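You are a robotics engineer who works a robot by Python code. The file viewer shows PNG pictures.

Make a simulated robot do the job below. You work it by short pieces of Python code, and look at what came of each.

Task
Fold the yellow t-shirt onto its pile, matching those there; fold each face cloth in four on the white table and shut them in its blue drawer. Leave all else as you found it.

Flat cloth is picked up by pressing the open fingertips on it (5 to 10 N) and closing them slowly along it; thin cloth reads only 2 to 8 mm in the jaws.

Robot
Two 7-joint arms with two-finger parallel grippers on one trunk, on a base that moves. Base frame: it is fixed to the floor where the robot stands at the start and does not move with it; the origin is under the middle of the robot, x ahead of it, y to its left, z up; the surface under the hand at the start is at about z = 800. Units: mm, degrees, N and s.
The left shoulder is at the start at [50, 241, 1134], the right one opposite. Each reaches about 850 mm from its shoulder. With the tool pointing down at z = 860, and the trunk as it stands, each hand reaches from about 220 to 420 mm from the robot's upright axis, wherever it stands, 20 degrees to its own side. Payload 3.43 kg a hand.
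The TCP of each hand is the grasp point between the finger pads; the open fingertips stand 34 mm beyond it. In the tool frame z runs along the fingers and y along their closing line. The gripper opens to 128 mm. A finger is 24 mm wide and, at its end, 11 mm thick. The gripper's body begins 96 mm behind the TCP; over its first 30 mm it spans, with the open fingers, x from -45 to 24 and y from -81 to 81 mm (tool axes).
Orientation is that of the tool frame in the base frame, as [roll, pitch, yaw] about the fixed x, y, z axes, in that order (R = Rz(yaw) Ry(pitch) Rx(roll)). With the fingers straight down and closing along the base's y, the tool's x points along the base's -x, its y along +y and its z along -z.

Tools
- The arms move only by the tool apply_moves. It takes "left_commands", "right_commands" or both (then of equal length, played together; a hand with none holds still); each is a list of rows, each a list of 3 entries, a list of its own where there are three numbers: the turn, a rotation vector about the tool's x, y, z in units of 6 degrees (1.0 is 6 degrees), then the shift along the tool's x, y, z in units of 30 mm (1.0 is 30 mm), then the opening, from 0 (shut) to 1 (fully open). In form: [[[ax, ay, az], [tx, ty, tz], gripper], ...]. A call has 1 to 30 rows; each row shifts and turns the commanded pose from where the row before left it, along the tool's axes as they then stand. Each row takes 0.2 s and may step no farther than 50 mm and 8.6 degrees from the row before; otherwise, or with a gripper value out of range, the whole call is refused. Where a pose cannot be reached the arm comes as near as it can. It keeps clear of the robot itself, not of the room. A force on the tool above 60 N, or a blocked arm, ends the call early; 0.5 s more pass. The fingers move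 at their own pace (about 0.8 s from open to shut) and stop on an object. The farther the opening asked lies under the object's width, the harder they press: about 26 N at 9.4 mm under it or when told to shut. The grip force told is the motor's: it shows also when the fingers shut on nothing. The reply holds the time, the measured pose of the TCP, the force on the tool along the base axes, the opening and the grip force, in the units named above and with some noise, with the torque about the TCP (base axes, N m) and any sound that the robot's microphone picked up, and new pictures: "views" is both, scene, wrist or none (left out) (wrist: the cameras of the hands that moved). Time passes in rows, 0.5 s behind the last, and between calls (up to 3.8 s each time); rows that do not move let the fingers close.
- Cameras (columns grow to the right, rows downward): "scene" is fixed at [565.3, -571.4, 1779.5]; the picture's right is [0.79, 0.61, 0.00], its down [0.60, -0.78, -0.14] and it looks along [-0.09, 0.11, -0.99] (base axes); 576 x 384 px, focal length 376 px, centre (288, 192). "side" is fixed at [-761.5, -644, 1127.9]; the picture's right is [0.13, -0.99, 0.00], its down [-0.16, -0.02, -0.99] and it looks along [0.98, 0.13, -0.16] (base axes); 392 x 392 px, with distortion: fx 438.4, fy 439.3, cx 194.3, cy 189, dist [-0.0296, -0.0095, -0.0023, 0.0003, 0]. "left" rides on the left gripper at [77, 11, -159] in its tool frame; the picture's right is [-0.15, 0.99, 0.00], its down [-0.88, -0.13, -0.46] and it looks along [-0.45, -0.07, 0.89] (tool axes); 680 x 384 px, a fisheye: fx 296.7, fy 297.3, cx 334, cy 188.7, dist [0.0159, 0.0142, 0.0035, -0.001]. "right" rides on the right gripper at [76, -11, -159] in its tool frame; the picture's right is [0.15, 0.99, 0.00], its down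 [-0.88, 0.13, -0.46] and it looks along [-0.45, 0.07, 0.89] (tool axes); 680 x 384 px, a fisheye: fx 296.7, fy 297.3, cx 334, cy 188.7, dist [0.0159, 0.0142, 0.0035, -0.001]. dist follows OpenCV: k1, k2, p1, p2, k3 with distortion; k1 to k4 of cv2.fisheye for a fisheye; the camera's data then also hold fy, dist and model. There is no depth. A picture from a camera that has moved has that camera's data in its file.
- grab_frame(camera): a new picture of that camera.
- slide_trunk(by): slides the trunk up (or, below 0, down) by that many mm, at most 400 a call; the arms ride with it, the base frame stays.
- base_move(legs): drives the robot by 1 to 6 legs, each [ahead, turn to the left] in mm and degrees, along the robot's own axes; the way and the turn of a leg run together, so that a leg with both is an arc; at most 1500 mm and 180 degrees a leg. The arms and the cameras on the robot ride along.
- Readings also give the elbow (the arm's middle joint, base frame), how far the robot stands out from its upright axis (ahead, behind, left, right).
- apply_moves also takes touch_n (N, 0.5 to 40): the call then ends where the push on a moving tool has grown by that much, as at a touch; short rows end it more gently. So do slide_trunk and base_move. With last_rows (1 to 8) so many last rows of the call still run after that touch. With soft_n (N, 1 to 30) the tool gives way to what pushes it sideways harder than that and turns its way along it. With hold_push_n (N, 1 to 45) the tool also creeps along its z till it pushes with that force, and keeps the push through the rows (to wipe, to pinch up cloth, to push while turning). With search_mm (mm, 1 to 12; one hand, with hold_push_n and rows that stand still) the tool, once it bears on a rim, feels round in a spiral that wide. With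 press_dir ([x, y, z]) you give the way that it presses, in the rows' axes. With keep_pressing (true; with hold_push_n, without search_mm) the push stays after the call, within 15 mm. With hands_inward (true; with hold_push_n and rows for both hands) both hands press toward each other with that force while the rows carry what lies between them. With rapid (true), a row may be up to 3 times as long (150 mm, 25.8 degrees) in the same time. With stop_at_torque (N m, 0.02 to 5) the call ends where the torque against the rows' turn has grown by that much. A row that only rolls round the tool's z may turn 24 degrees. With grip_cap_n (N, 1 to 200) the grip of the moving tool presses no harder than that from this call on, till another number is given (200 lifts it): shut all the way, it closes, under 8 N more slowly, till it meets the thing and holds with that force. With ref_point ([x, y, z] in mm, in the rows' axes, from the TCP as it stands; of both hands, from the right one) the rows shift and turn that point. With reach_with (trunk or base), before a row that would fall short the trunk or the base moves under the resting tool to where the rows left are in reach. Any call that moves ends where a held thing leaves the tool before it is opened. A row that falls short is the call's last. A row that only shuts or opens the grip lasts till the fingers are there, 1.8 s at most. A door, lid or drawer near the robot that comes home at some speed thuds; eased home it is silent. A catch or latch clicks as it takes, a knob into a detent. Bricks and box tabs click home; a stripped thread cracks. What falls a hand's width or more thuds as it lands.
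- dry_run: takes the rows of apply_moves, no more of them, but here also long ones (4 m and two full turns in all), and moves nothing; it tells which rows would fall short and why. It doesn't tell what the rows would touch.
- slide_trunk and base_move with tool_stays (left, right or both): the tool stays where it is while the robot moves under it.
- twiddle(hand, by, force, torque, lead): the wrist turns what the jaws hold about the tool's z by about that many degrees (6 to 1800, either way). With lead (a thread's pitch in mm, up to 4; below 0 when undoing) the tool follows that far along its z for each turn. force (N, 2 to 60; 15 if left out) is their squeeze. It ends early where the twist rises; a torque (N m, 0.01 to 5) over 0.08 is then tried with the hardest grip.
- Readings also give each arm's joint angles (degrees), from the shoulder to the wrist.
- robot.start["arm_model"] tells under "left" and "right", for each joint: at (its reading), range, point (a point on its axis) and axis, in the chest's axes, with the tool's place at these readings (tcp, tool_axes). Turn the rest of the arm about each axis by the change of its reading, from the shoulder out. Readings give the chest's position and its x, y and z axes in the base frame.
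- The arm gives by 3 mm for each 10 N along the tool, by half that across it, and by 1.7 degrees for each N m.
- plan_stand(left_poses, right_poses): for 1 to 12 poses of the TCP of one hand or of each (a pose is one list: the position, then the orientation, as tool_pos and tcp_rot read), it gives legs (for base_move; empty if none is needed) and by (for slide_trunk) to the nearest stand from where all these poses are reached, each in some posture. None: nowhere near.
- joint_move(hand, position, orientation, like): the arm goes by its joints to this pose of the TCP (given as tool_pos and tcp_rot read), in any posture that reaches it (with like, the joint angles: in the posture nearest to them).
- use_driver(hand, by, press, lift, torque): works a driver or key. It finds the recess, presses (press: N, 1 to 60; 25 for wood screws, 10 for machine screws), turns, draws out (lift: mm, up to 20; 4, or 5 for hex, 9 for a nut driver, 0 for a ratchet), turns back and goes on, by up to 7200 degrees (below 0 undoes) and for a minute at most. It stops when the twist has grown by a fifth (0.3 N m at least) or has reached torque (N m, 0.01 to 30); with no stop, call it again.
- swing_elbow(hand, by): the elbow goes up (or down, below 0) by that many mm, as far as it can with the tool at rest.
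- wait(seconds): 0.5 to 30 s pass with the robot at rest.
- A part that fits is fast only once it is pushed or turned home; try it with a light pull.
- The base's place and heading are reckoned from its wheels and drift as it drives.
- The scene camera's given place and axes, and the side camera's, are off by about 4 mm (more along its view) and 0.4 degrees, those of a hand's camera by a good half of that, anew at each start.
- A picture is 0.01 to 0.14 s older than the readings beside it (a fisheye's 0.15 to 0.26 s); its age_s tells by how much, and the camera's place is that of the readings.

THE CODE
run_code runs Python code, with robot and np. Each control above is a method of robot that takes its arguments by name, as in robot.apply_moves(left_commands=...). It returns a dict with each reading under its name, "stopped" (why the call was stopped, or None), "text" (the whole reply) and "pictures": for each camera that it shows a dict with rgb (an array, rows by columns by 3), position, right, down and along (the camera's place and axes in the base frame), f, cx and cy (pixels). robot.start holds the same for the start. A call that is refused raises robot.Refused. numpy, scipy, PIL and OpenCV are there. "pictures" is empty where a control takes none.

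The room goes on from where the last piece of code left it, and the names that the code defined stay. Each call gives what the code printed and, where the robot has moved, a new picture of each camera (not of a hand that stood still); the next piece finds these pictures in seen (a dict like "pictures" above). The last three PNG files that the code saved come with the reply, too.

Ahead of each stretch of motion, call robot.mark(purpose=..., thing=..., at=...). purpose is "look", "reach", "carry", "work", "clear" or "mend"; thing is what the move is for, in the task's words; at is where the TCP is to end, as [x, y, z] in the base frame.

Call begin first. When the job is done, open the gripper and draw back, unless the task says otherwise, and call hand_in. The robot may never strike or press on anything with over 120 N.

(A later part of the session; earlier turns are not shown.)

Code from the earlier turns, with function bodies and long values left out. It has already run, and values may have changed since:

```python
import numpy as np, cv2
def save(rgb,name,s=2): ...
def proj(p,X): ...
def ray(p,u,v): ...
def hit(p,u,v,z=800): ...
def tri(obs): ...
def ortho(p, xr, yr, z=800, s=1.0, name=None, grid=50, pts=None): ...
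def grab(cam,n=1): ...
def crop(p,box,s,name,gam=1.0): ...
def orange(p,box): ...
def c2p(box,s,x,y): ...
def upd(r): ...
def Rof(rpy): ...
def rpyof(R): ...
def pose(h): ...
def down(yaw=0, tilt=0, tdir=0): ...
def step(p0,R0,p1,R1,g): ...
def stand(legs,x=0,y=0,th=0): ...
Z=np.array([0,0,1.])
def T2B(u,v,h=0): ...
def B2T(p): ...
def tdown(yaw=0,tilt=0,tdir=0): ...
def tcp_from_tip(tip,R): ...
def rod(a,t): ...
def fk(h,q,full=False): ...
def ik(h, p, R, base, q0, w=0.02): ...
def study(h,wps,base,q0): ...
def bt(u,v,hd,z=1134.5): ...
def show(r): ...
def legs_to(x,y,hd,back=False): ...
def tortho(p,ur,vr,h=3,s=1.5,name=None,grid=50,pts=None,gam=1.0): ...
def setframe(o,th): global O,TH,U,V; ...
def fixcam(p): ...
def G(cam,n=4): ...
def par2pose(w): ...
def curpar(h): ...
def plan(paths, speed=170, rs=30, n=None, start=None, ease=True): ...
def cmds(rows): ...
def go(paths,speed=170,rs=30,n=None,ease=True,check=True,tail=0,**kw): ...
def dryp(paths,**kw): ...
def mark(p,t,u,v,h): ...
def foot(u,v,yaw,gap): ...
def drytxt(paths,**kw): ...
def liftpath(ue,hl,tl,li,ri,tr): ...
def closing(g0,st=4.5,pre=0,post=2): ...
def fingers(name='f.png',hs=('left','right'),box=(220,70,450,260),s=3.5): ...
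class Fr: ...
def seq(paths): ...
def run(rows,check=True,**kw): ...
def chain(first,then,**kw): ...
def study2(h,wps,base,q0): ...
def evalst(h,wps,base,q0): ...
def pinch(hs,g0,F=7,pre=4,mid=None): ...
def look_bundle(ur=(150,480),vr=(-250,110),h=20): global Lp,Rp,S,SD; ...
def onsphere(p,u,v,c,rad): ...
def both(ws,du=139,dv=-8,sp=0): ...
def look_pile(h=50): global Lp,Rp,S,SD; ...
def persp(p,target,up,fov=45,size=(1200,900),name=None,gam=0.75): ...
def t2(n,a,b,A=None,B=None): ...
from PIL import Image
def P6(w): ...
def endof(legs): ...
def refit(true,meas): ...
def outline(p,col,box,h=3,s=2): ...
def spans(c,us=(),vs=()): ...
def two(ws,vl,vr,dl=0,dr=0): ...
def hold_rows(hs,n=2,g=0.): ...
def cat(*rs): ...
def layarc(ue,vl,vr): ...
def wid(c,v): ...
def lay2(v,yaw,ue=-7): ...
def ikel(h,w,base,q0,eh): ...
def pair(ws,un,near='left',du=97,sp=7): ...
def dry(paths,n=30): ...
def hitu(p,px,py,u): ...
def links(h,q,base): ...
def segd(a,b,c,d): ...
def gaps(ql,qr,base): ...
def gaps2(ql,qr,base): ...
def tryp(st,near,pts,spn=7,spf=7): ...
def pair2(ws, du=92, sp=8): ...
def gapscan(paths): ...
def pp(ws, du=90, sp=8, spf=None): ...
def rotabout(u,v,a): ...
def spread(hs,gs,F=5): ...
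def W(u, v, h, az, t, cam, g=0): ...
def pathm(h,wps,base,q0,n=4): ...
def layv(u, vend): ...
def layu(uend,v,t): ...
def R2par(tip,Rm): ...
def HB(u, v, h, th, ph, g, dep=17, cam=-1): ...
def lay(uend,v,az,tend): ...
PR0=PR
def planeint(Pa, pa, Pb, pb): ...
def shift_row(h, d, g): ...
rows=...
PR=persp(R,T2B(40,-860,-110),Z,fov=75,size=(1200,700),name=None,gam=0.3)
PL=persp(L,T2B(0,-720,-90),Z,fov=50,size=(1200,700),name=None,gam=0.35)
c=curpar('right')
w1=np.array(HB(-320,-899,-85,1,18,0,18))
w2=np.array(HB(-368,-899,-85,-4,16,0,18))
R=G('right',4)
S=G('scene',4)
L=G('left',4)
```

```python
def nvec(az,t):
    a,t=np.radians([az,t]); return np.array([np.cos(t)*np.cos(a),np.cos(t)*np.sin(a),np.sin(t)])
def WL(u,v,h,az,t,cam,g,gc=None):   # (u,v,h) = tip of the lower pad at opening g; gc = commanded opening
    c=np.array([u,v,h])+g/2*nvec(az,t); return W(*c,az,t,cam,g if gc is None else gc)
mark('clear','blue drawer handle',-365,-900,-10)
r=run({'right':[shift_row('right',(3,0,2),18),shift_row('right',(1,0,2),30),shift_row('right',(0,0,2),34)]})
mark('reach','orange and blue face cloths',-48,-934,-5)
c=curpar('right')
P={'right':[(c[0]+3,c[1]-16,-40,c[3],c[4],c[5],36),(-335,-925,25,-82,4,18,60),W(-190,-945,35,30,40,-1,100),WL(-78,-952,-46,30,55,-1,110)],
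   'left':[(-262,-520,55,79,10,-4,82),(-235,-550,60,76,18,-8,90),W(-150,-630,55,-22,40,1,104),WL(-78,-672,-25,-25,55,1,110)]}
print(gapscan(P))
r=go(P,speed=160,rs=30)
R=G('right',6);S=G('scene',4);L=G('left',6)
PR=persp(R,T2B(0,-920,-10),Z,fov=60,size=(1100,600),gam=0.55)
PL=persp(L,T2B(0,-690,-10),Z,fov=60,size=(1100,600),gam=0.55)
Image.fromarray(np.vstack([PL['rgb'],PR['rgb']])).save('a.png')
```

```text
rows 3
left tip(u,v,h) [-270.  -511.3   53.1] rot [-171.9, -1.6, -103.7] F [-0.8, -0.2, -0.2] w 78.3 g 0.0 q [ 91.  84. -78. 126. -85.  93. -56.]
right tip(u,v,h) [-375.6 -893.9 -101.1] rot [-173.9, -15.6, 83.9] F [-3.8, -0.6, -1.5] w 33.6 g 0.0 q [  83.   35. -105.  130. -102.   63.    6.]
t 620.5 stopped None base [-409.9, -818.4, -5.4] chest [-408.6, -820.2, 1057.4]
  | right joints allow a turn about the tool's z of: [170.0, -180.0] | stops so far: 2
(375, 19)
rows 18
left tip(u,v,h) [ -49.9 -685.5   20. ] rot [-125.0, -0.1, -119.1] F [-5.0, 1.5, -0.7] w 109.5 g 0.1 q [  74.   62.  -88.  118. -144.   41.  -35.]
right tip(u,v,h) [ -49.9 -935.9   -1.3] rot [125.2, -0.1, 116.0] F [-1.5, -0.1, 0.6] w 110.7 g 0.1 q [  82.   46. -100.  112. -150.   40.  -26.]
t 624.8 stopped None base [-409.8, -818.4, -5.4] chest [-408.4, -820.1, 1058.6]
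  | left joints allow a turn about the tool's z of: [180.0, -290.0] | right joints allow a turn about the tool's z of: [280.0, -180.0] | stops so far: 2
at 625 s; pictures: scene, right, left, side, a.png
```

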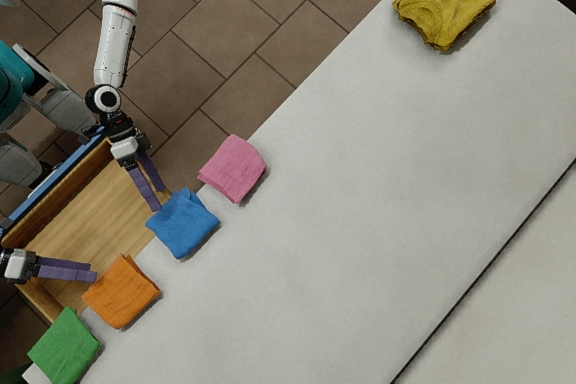

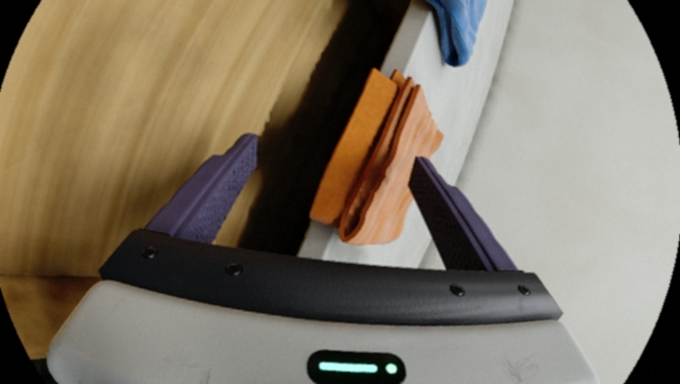

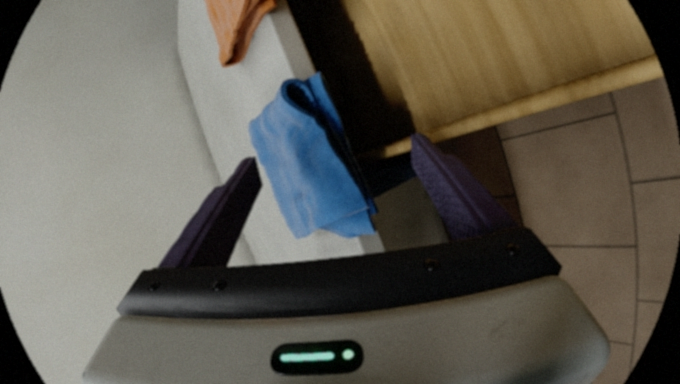

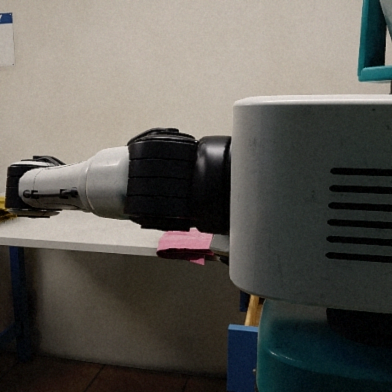

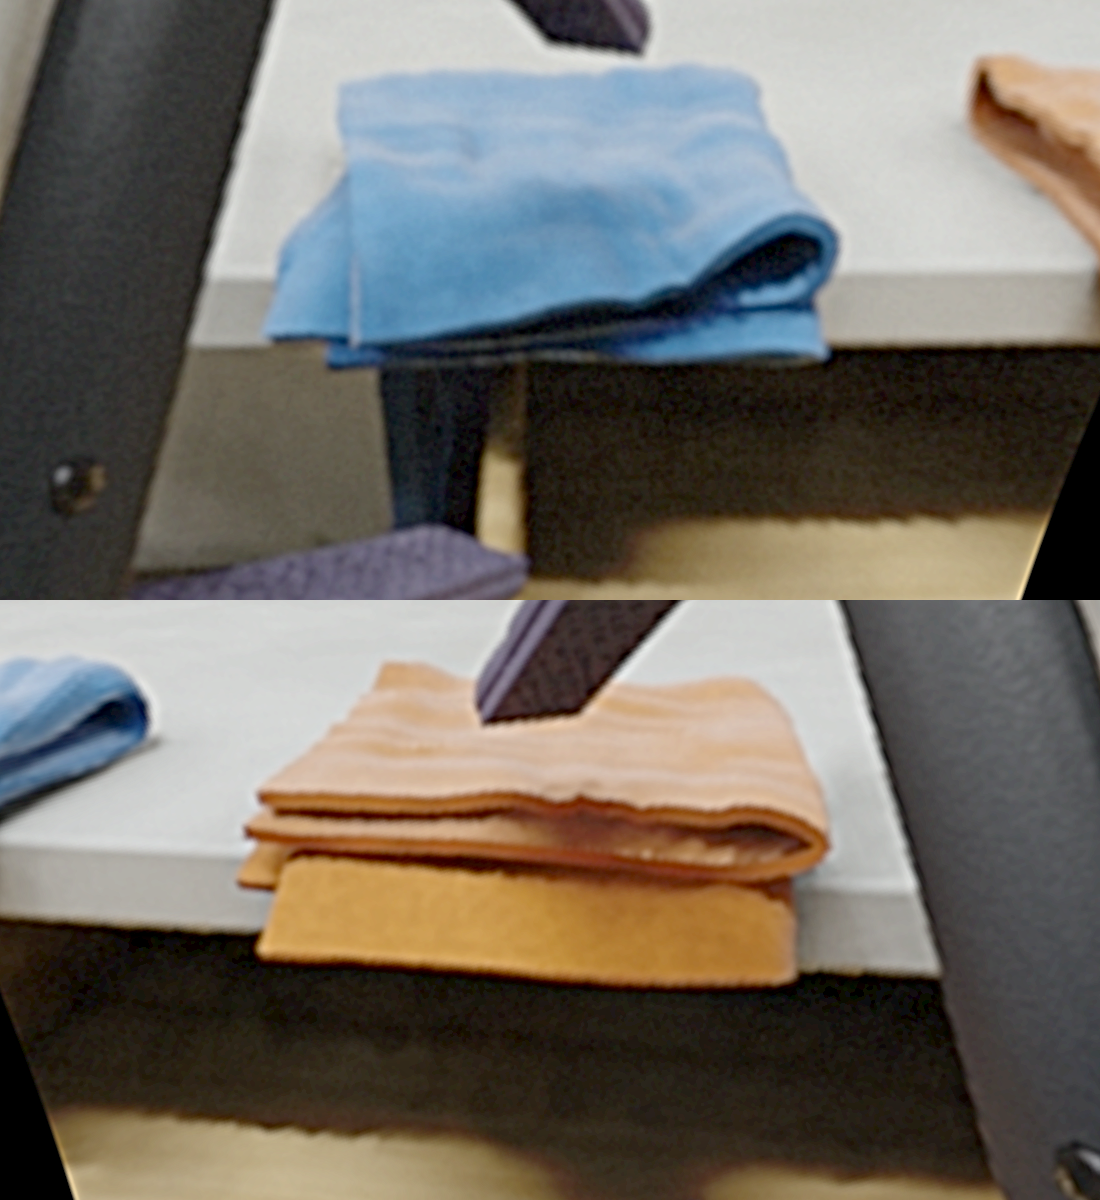

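```python
print('edge R',planeint(PR0,[(300,371),(900,411)],PR,[(100,249),(860,290)]))
print('edge low R',planeint(PR0,[(300,419),(900,460)],PR,[(100,324),(860,373)]))
print('orange 2nd',planeint(PR0,[(460,481),(780,499)],PR,[(270,358),(770,385)]))
print('orange top',planeint(PR0,[(450,372),(800,396)],PR,[(270,197),(720,212)]))
print('h=0: R',[np.round(B2T(hit(PR,x,y,800)),1) for x,y in[(100,249),(860,290)]],'L',[np.round(B2T(hit(PL,x,y,800)),1) for x,y in[(240,279),(950,273)]])
print('u=0: R',[hitu(PR,x,y,0) for x,y in[(100,249),(860,290),(100,324),(860,373)]],'L',[hitu(PL,x,y,0) for x,y in[(240,279),(950,273),(240,347),(950,346)]])
print('blue low edge at u=-33',[hitu(PL,x,y,-33) for x,y in[(330,366),(560,362),(825,360)]],'top',[hitu(PL,x,y,-36) for x,y in[(356,348),(620,305),(800,215)]])
print('wall rim',[np.round(B2T(hit(PL,x,y,745))) for x,y in[(480,500),(524,500)]])
print(np.round(B2T(np.array(R['position']))),np.round(B2T(np.array(L['position']))))
```

```text
edge R [array([   4.1, -787.7,   -4.4]), array([    1.4, -1000.7,    -2.4])]
edge low R [array([   1.6, -784.1,  -27.8]), array([   -1.1, -1003.4,   -25.4])]
orange 2nd [array([ -35.8, -855. ,  -13.3]), array([ -35.8, -976.3,  -11. ])]
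orange top [array([ -18.3, -852.4,   22.5]), array([ -22.2, -962.3,   25.7])]
h=0: R [array([  -5.6, -794.5,    0. ]), array([  -4. , -999.5,    0. ])] L [array([  -4.1, -606.6,    0. ]), array([  -5.4, -798.7,    0. ])]
u=0: R [array([  -0., -791.,   -3.]), array([   -0., -1000.,    -2.]), array([  -0., -785.,  -27.]), array([   -0., -1004.,   -26.])] L [array([  -0., -605.,   -2.]), array([  -0., -801.,   -3.]), array([  -0., -602.,  -24.]), array([  -0., -806.,  -27.])]
blue low edge at u=-33 [array([ -33., -635.,   -9.]), array([ -33., -692.,   -9.]), array([ -33., -758.,  -10.])] top [array([ -36., -642.,   -2.]), array([ -36., -706.,    9.]), array([ -36., -746.,   32.])]
wall rim [array([ -31., -670.,  -55.]), array([ -32., -682.,  -55.])]
[-231. -952.  102.] [-231. -684.  122.]
at 625 s; pictures: none, as the robot has not moved
```

```python
mark('reach','orange and blue face cloths',-6,-919,7)
def clamp_path(v,h0,az,cam):
    return [WL(-42,v-np.tan(np.radians(az))*16,h0,az,55,cam,110),WL(-14,v,h0+2,az,55,cam,108),WL(-14,v,-18,az,55,cam,90),WL(-12,v,1,az,55,cam,66)]
def clamp_close(v,az,cam):
    return [WL(-11,v,2,az,55,cam,56,44),WL(-10.5,v,2,az,55,cam,38,26),WL(-10,v,2,az,55,cam,22,0),WL(-10,v,2,az,55,cam,13,0),WL(-10,v,2,az,55,cam,13,0)]
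P={'right':clamp_path(-921,-47,30,-1),'left':clamp_path(-702,-42,-25,1)}
r=go(P,speed=70)
R=G('right',3);L=G('left',3)
PR=persp(R,T2B(-10,-920,5),Z,fov=60,size=(1100,600),gam=0.55);PL=persp(L,T2B(-10,-690,5),Z,fov=60,size=(1100,600),gam=0.55)
Image.fromarray(np.vstack([PL['rgb'],PR['rgb']])).save('a.png')
```

```text
rows 10
left tip(u,v,h) [   5.7 -709.3   28. ] rot [-125.1, -0.1, -119.1] F [-4.8, 0.0, -1.8] w 66.3 g 0.0 q [  79.   52.  -89.  106. -138.   40.  -40.]
right tip(u,v,h) [   4.  -911.6   28.5] rot [124.8, 0.0, 116.1] F [-1.1, -0.1, -0.4] w 66.6 g 0.0 q [  88.   37. -101.  100. -140.   37.  -31.]
t 627.3 stopped None base [-409.8, -818.4, -5.4] chest [-408.4, -820.1, 1056.8]
  | left joints allow a turn about the tool's z of: [190.0, -280.0] | right joints allow a turn about the tool's z of: [280.0, -190.0] | stops so far: 2
at 628 s; pictures: scene, right, left, side, a.png
```

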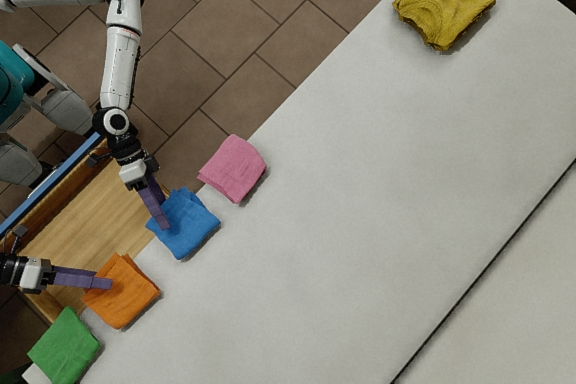

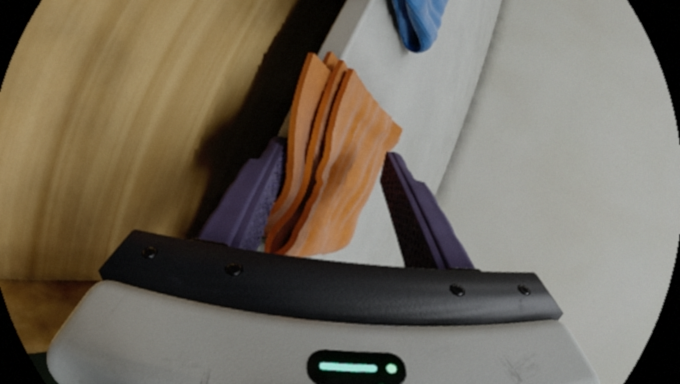

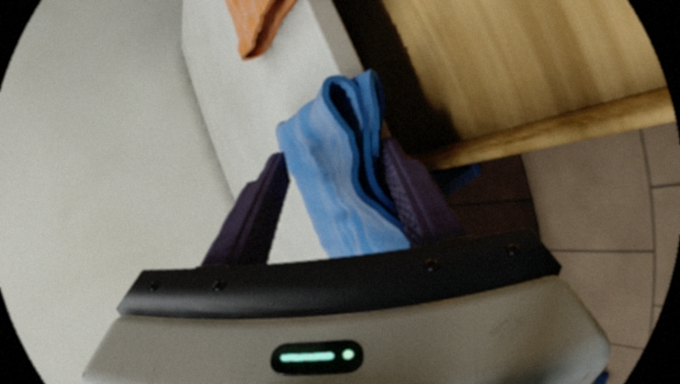

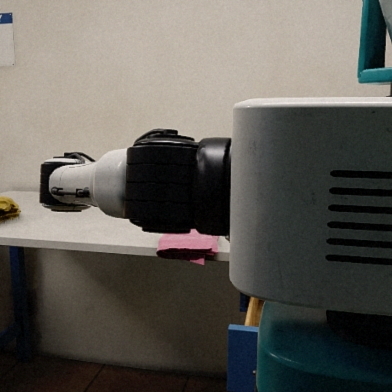

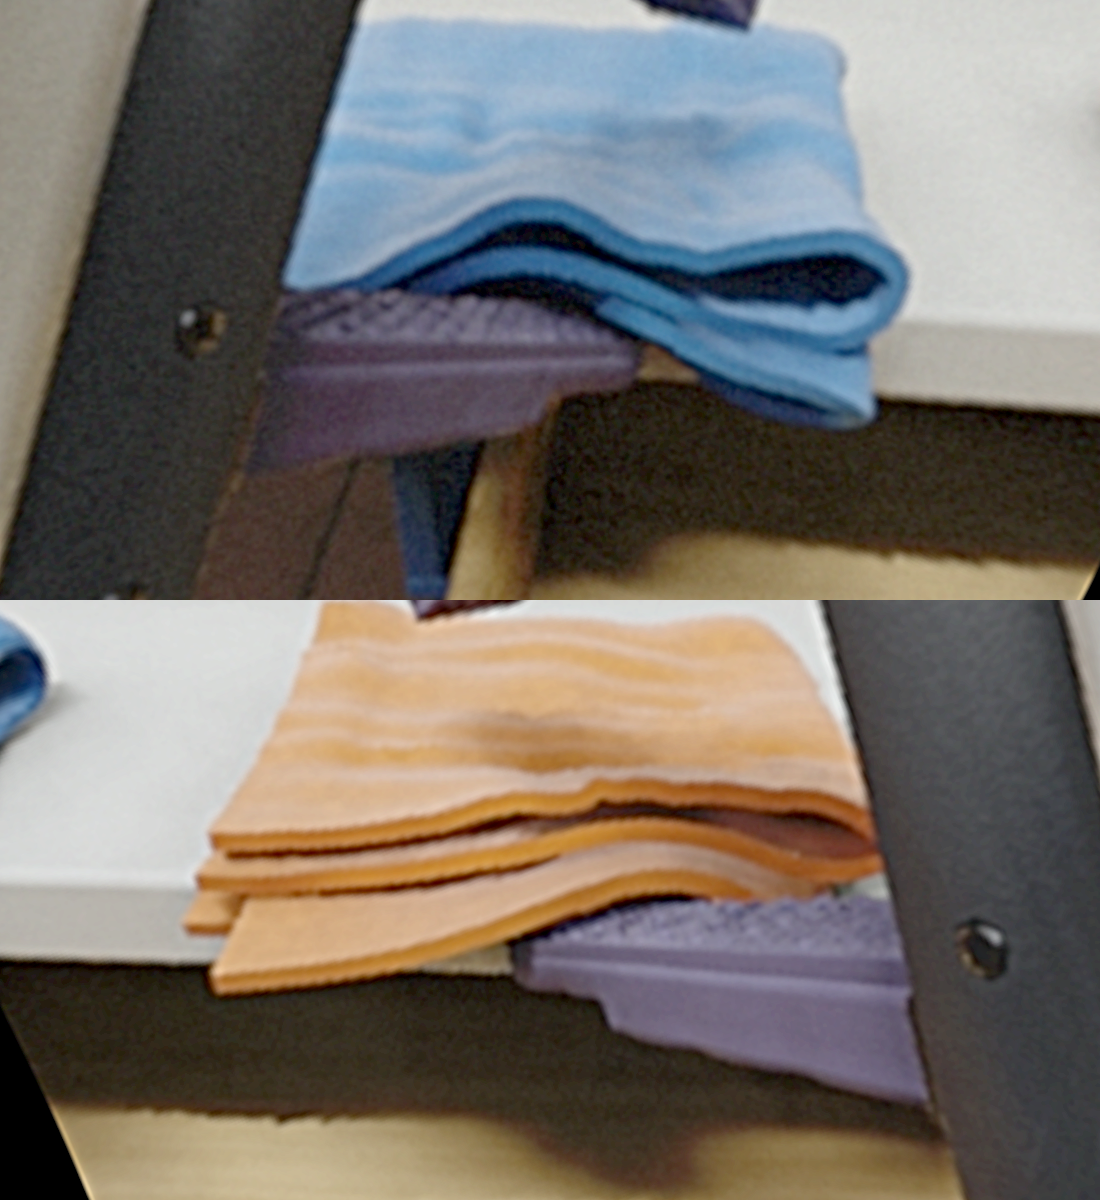

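```python
r=run(seq({'right':clamp_close(-921,30,-1),'left':clamp_close(-702,-25,1)}))
R=G('right',3);L=G('left',3)
PR=persp(R,T2B(-10,-920,5),Z,fov=60,size=(1100,600),gam=0.55);PL=persp(L,T2B(-10,-690,5),Z,fov=60,size=(1100,600),gam=0.55)
Image.fromarray(np.vstack([PL['rgb'],PR['rgb']])).save('a.png')
```

```text
rows 5
left tip(u,v,h) [  -5.9 -704.2   10.2] rot [-124.5, 0.5, -119.2] F [-2.4, 0.4, 3.1] w 10.2 g 26.5 q [  75.   54.  -89.  108. -144.   39.  -37.]
right tip(u,v,h) [  -5.9 -918.4   10.4] rot [124.1, 0.1, 115.8] F [0.2, 2.1, 5.9] w 9.9 g 25.8 q [  84.   39. -100.  102. -146.   37.  -28.]
t 628.8 stopped None base [-409.8, -818.4, -5.4] chest [-408.9, -820.1, 1056.9]
  | left joints allow a turn about the tool's z of: [180.0, -290.0] | right joints allow a turn about the tool's z of: [280.0, -190.0] | stops so far: 2
at 629 s; pictures: scene, right, left, side, a.png
```

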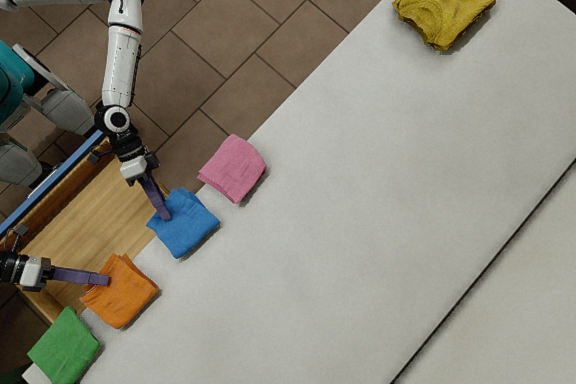

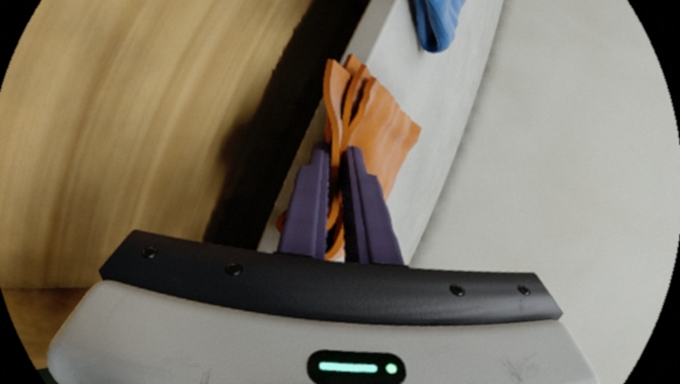

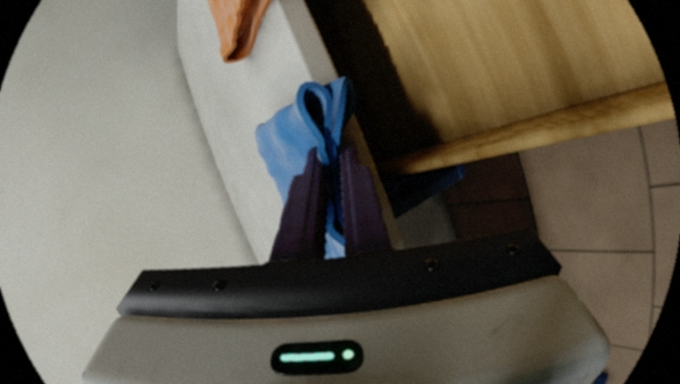

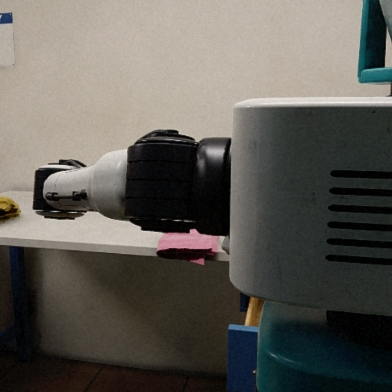

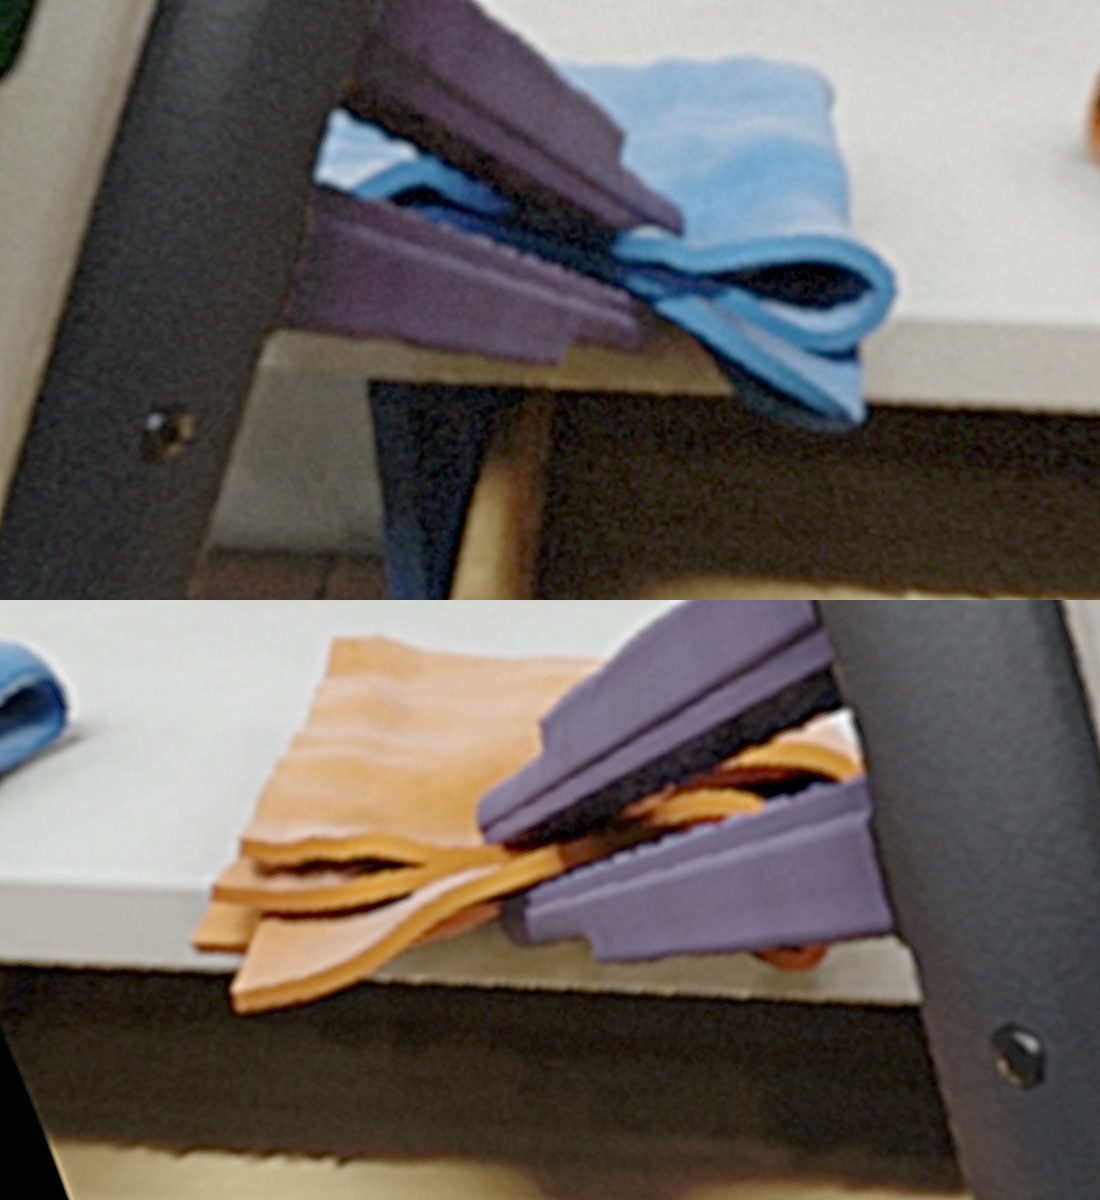

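```python
mark('carry','orange and blue face cloths',-95,-945,45)
P={'right':[W(-22,-921,35,30,52,-1,0),W(-58,-932,58,30,46,-1,0),W(-98,-945,50,30,44,-1,0)],
   'left':[W(-22,-707,35,-25,52,1,0),W(-58,-722,58,-25,46,1,0),W(-98,-740,50,-25,44,1,0)]}
r=go(P,speed=75)
R=G('right',3);L=G('left',3);S=G('scene',3)
PR=persp(R,T2B(-70,-925,0),Z,fov=60,size=(700,800),gam=0.55);PL=persp(L,T2B(-70,-750,0),Z,fov=60,size=(700,800),gam=0.55)
Image.fromarray(np.hstack([PL['rgb'],PR['rgb']])).save('a.png')
tortho(S,(-250,100),(-1100,-600),0,2.2,'b.png',50,gam=0.6);
```

```text
rows 10
left tip(u,v,h) [ -98.3 -740.3   47.5] rot [-136.2, -0.2, -118.7] F [-2.6, 1.4, -2.5] w 9.9 g 26.3 q [  86.   53.  -88.  124. -128.   62.  -33.]
right tip(u,v,h) [ -97.6 -945.5   48.1] rot [137.0, 0.0, 115.8] F [-1.3, 0.1, 0.0] w 9.6 g 26.4 q [  99.   46. -103.  119. -122.   52.  -35.]
t 631.2 stopped None base [-409.8, -818.4, -5.4] chest [-408.4, -820.1, 1057.8]
  | left joints allow a turn about the tool's z of: [170.0, -260.0] | right joints allow a turn about the tool's z of: [270.0, -170.0] | stops so far: 2
at 635 s; pictures: scene, right, left, side, a.png, b.png
```

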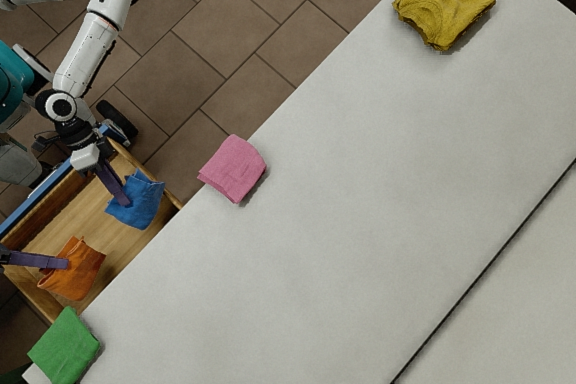

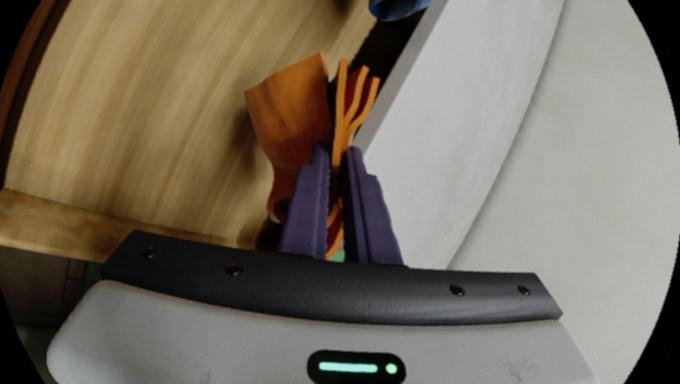

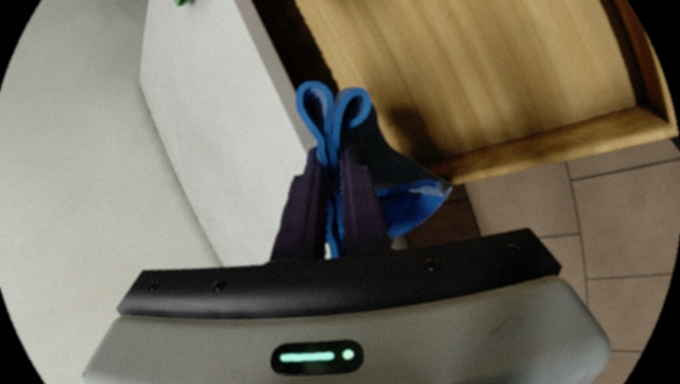

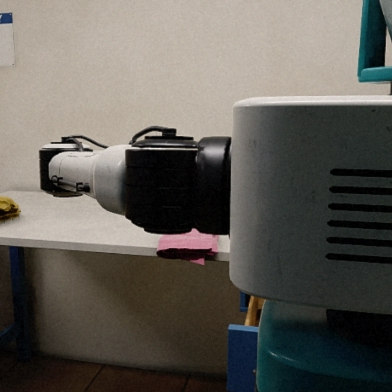

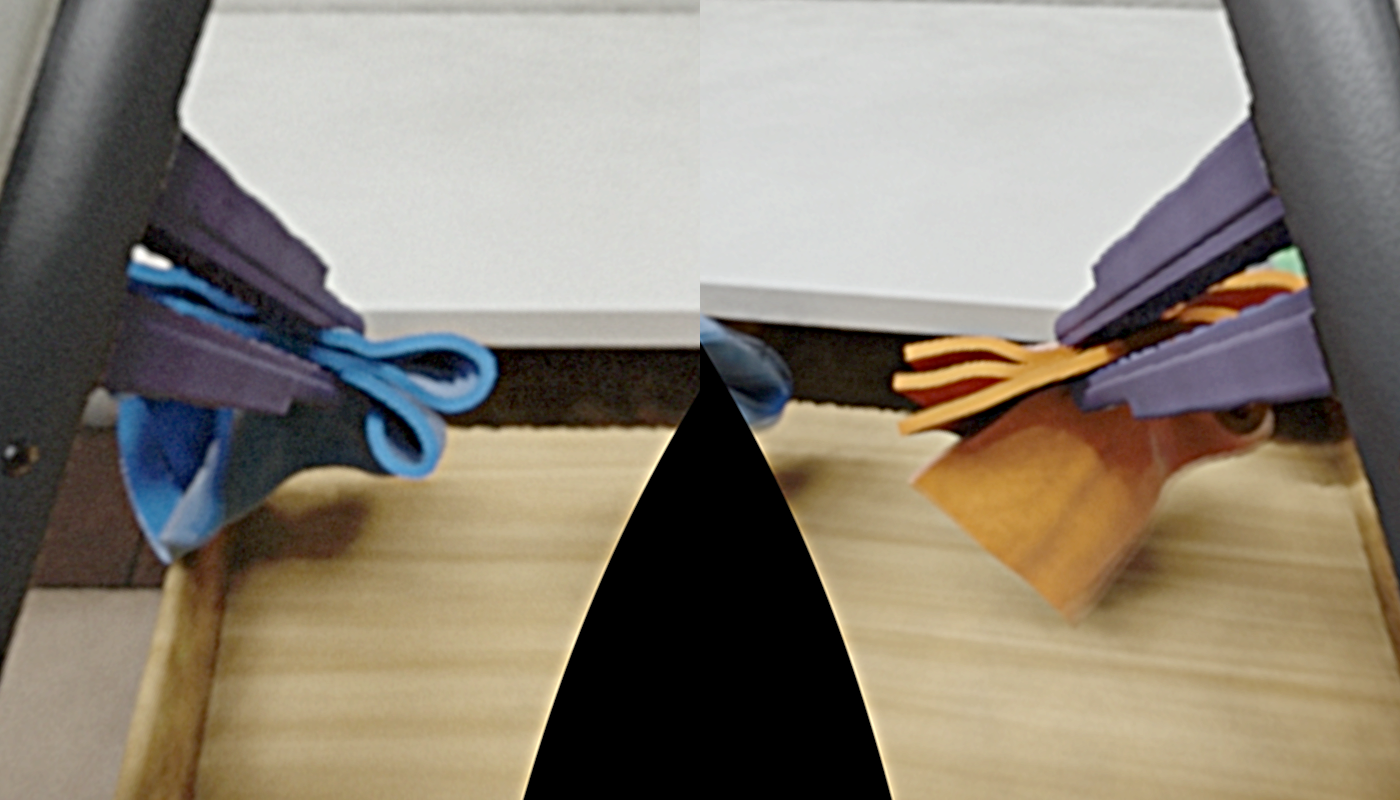

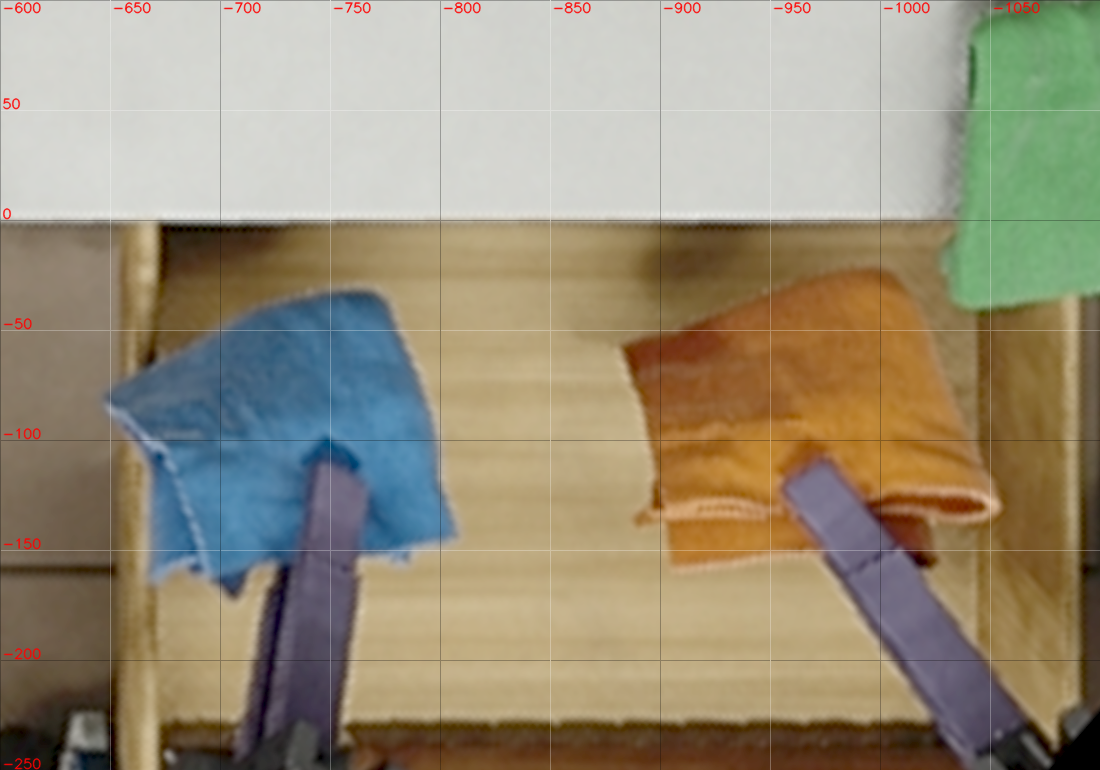

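```python
R=G('right',6);L=G('left',6);S=G('scene',6)
PR=persp(R,T2B(-70,-925,0),Z,fov=60,size=(700,800),gam=0.45);PL=persp(L,T2B(-70,-750,0),Z,fov=60,size=(700,800),gam=0.45)
def sp(u,v,h=0): return tuple(proj(S,T2B(u,v,h)))
def T3(P_,px,uv):
    X,res=tri([(P_,*px),(S,*sp(*uv))]); return np.round(B2T(X)),res
print('or 1st corner',T3(PR,(215,483),(-138,-889)))
print('or spine left',T3(PR,(375,620),(-58,-884)), 'alt',T3(PR,(215,483),(-58,-884)),T3(PR,(375,620),(-138,-889)))
print('or 2nd',T3(PR,(200,432),(-159,-906)),'top',T3(PR,(205,348),(-128,-903)))
print('blue spine left',T3(PL,(168,560),(-85,-649)),'alt',T3(PL,(168,560),(-171,-707)))
a=persp(L,T2B(-110,-700,10),Z,fov=36,size=(700,700),gam=0.4)['rgb']; c=persp(R,T2B(-110,-900,10),Z,fov=40,size=(700,700),gam=0.4)['rgb']
Image.fromarray(np.hstack([a,c])).save('a.png')
tortho(S,(-200,0),(-1070,-630),0,3,'b.png',50,gam=0.5);
```

```text
or 1st corner (array([-132., -885.,   14.]), [array([-1.5,  0.6]), array([-0.1,  0.2])])
or spine left (array([-103., -937., -139.]), [array([-10.5,   3.8]), array([-1.,  2.])]) alt (array([ -81., -881.,  -38.]), [array([ 38.6, -16.7]), array([ 1.9, -7.1])]) (array([-153., -926.,  -50.]), [array([-49.5,  16.3]), array([-3.8,  7. ])])
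or 2nd (array([-138., -888.,   48.]), [array([ 1.4, -0.5]), array([ 0.1, -0.2])]) top (array([-106., -882.,   54.]), [array([ 4. , -1.4]), array([ 0.2, -0.5])])
blue spine left (array([-108., -661.,  -68.]), [array([-11.3,   3.7]), array([-0.6,  1.8])]) alt (array([-162., -700.,   24.]), [array([12. , -4.1]), array([ 0.5, -1.3])])
at 635 s; pictures: a.png, b.png
```

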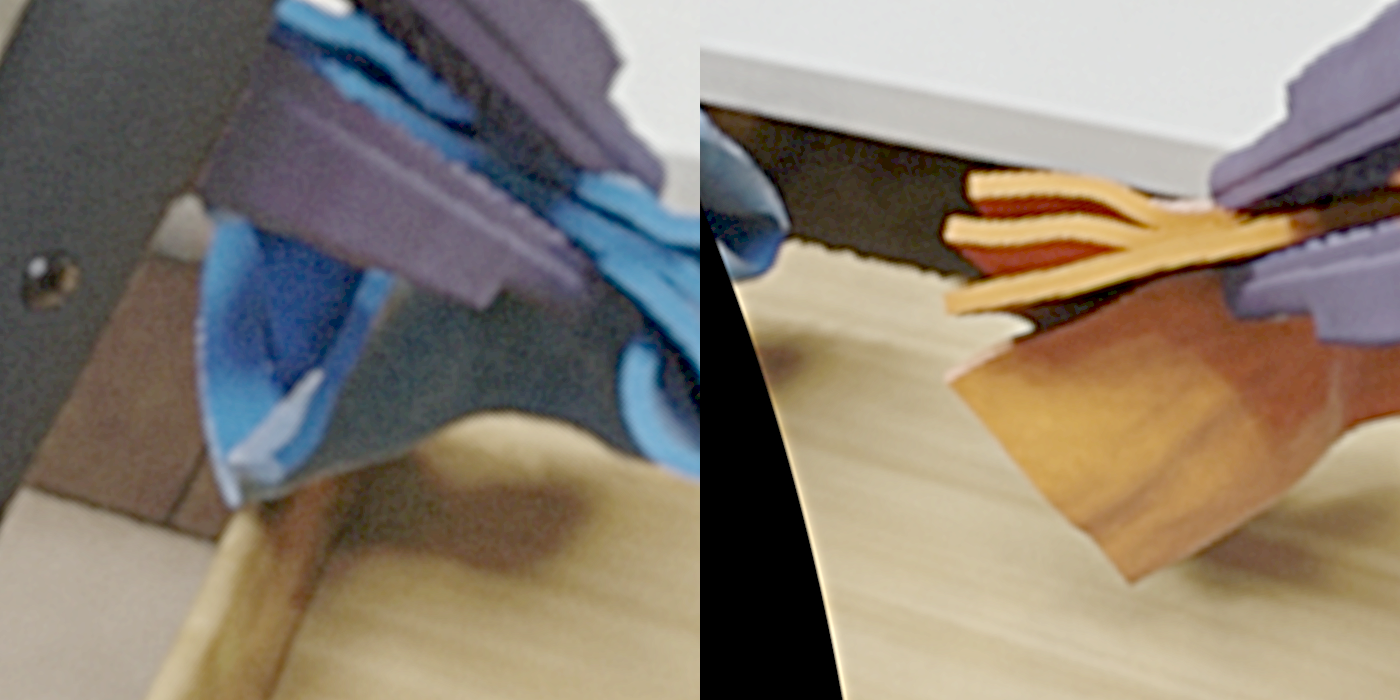

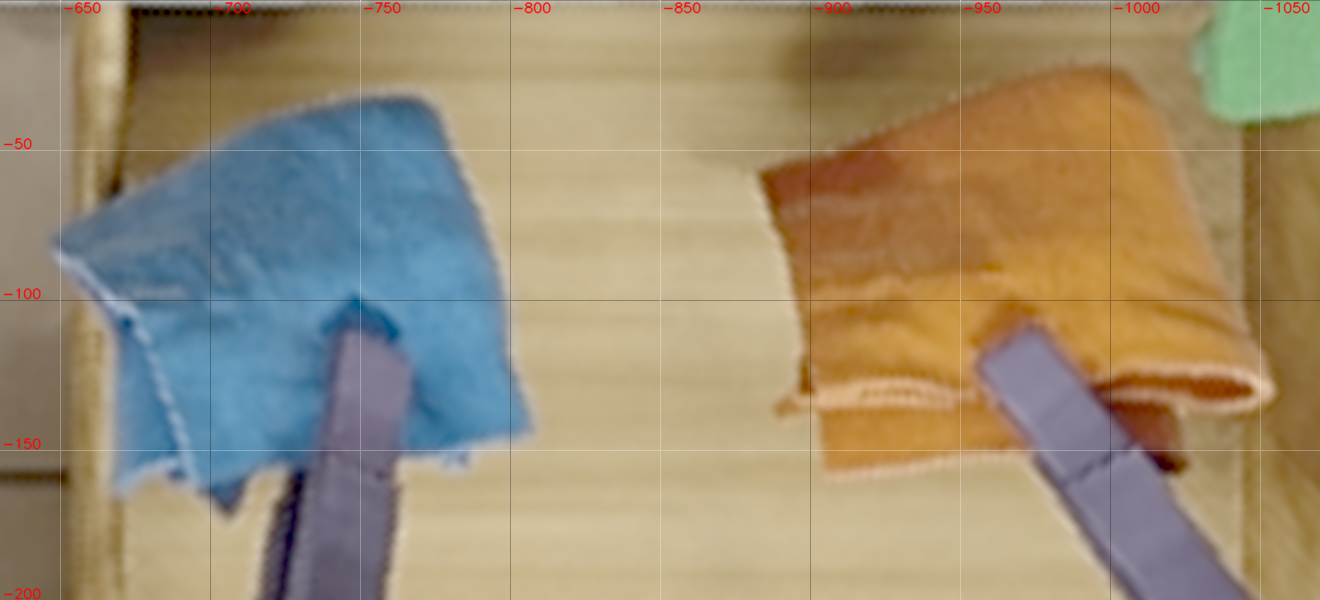

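```python
mark('carry','orange face cloth',-125,-978,-92)
r=go({'right':[W(-84,-943,12,30,49,-1,0),W(-55,-942,-12,30,52,-1,0),W(-68,-950,-34,30,52,-1,0),W(-100,-966,-62,30,49,-1,0),W(-125,-978,-90,30,44,-1,0)]},speed=70)
R=G('right',3);L=G('left',3);S=G('scene',3)
PR=persp(R,T2B(-80,-960,-115),Z,fov=60,size=(900,700),gam=0.5,name='a.png')
tortho(S,(-250,100),(-1130,-650),-125,2.2,'b.png',50,gam=0.6);
```

```text
rows 16
left tip(u,v,h) [ -98.  -740.2   47.6] rot [-136.2, -0.2, -118.8] F [-3.0, 1.6, -2.4] w 9.9 g 25.6 q [  86.   53.  -88.  124. -128.   62.  -34.]
right tip(u,v,h) [-125.2 -978.   -90.1] rot [135.9, 0.0, 116.1] F [-0.7, -1.0, 0.3] w 9.6 g 26.1 q [  79.   52. -109.  118. -152.   42.  -25.]
t 638.5 stopped None base [-409.8, -818.4, -5.4] chest [-408.4, -820.1, 1057.3]
  | right joints allow a turn about the tool's z of: [280.0, -170.0] | stops so far: 2
at 639 s; pictures: scene, right, side, a.png, b.png
```

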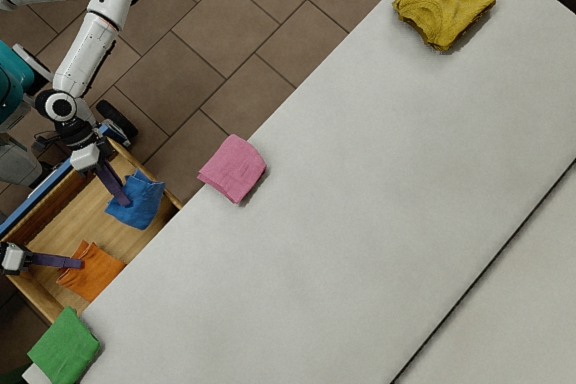

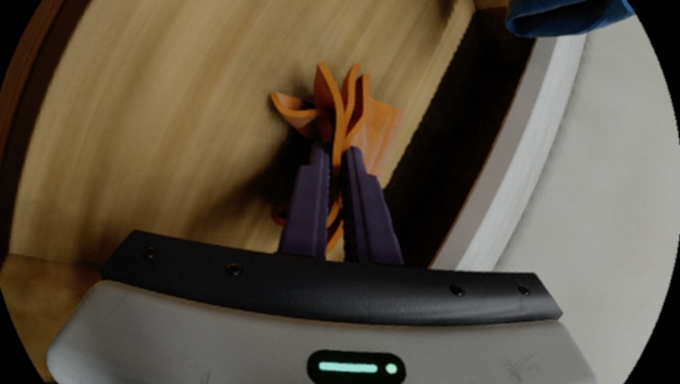

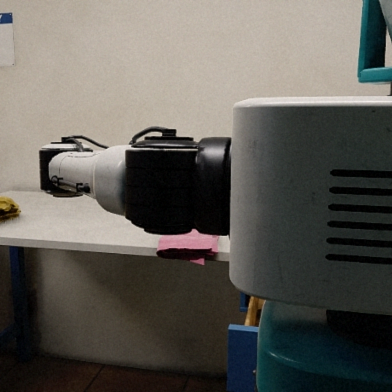

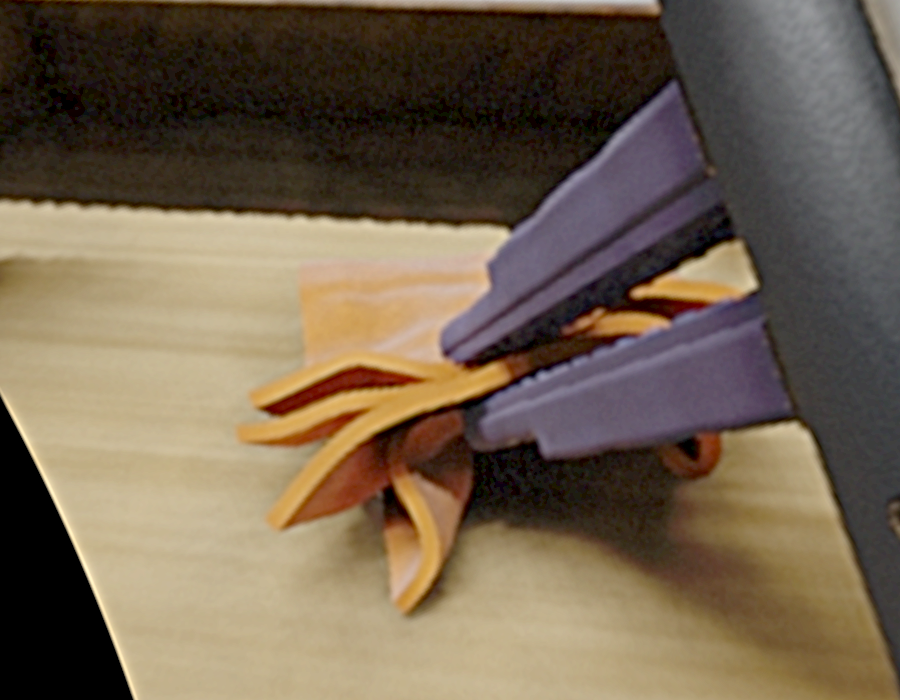

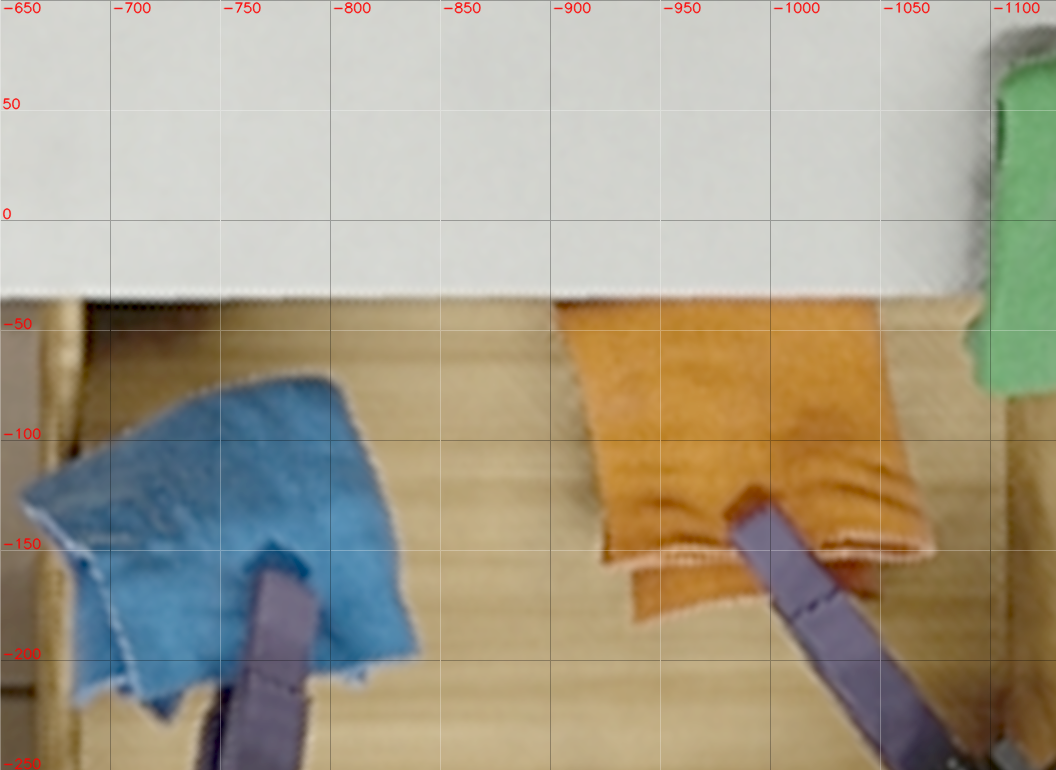

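```python
R=G('right',8)
PR=persp(R,T2B(-135,-945,-115),Z,fov=36,size=(1000,800),gam=0.4,name='a.png')
print(np.round(B2T(np.array(R['position']))))
L=G('left',8); Image.fromarray(crop(L,(100,0,600,140),2.4,None,0.5)).save('b.png')
im=tortho(R,(-220,20),(-1060,-860),-135,4,'c.png',20,gam=0.45)
```

```text
[-287. -984.   41.]
at 639 s; pictures: a.png, b.png, c.png
```

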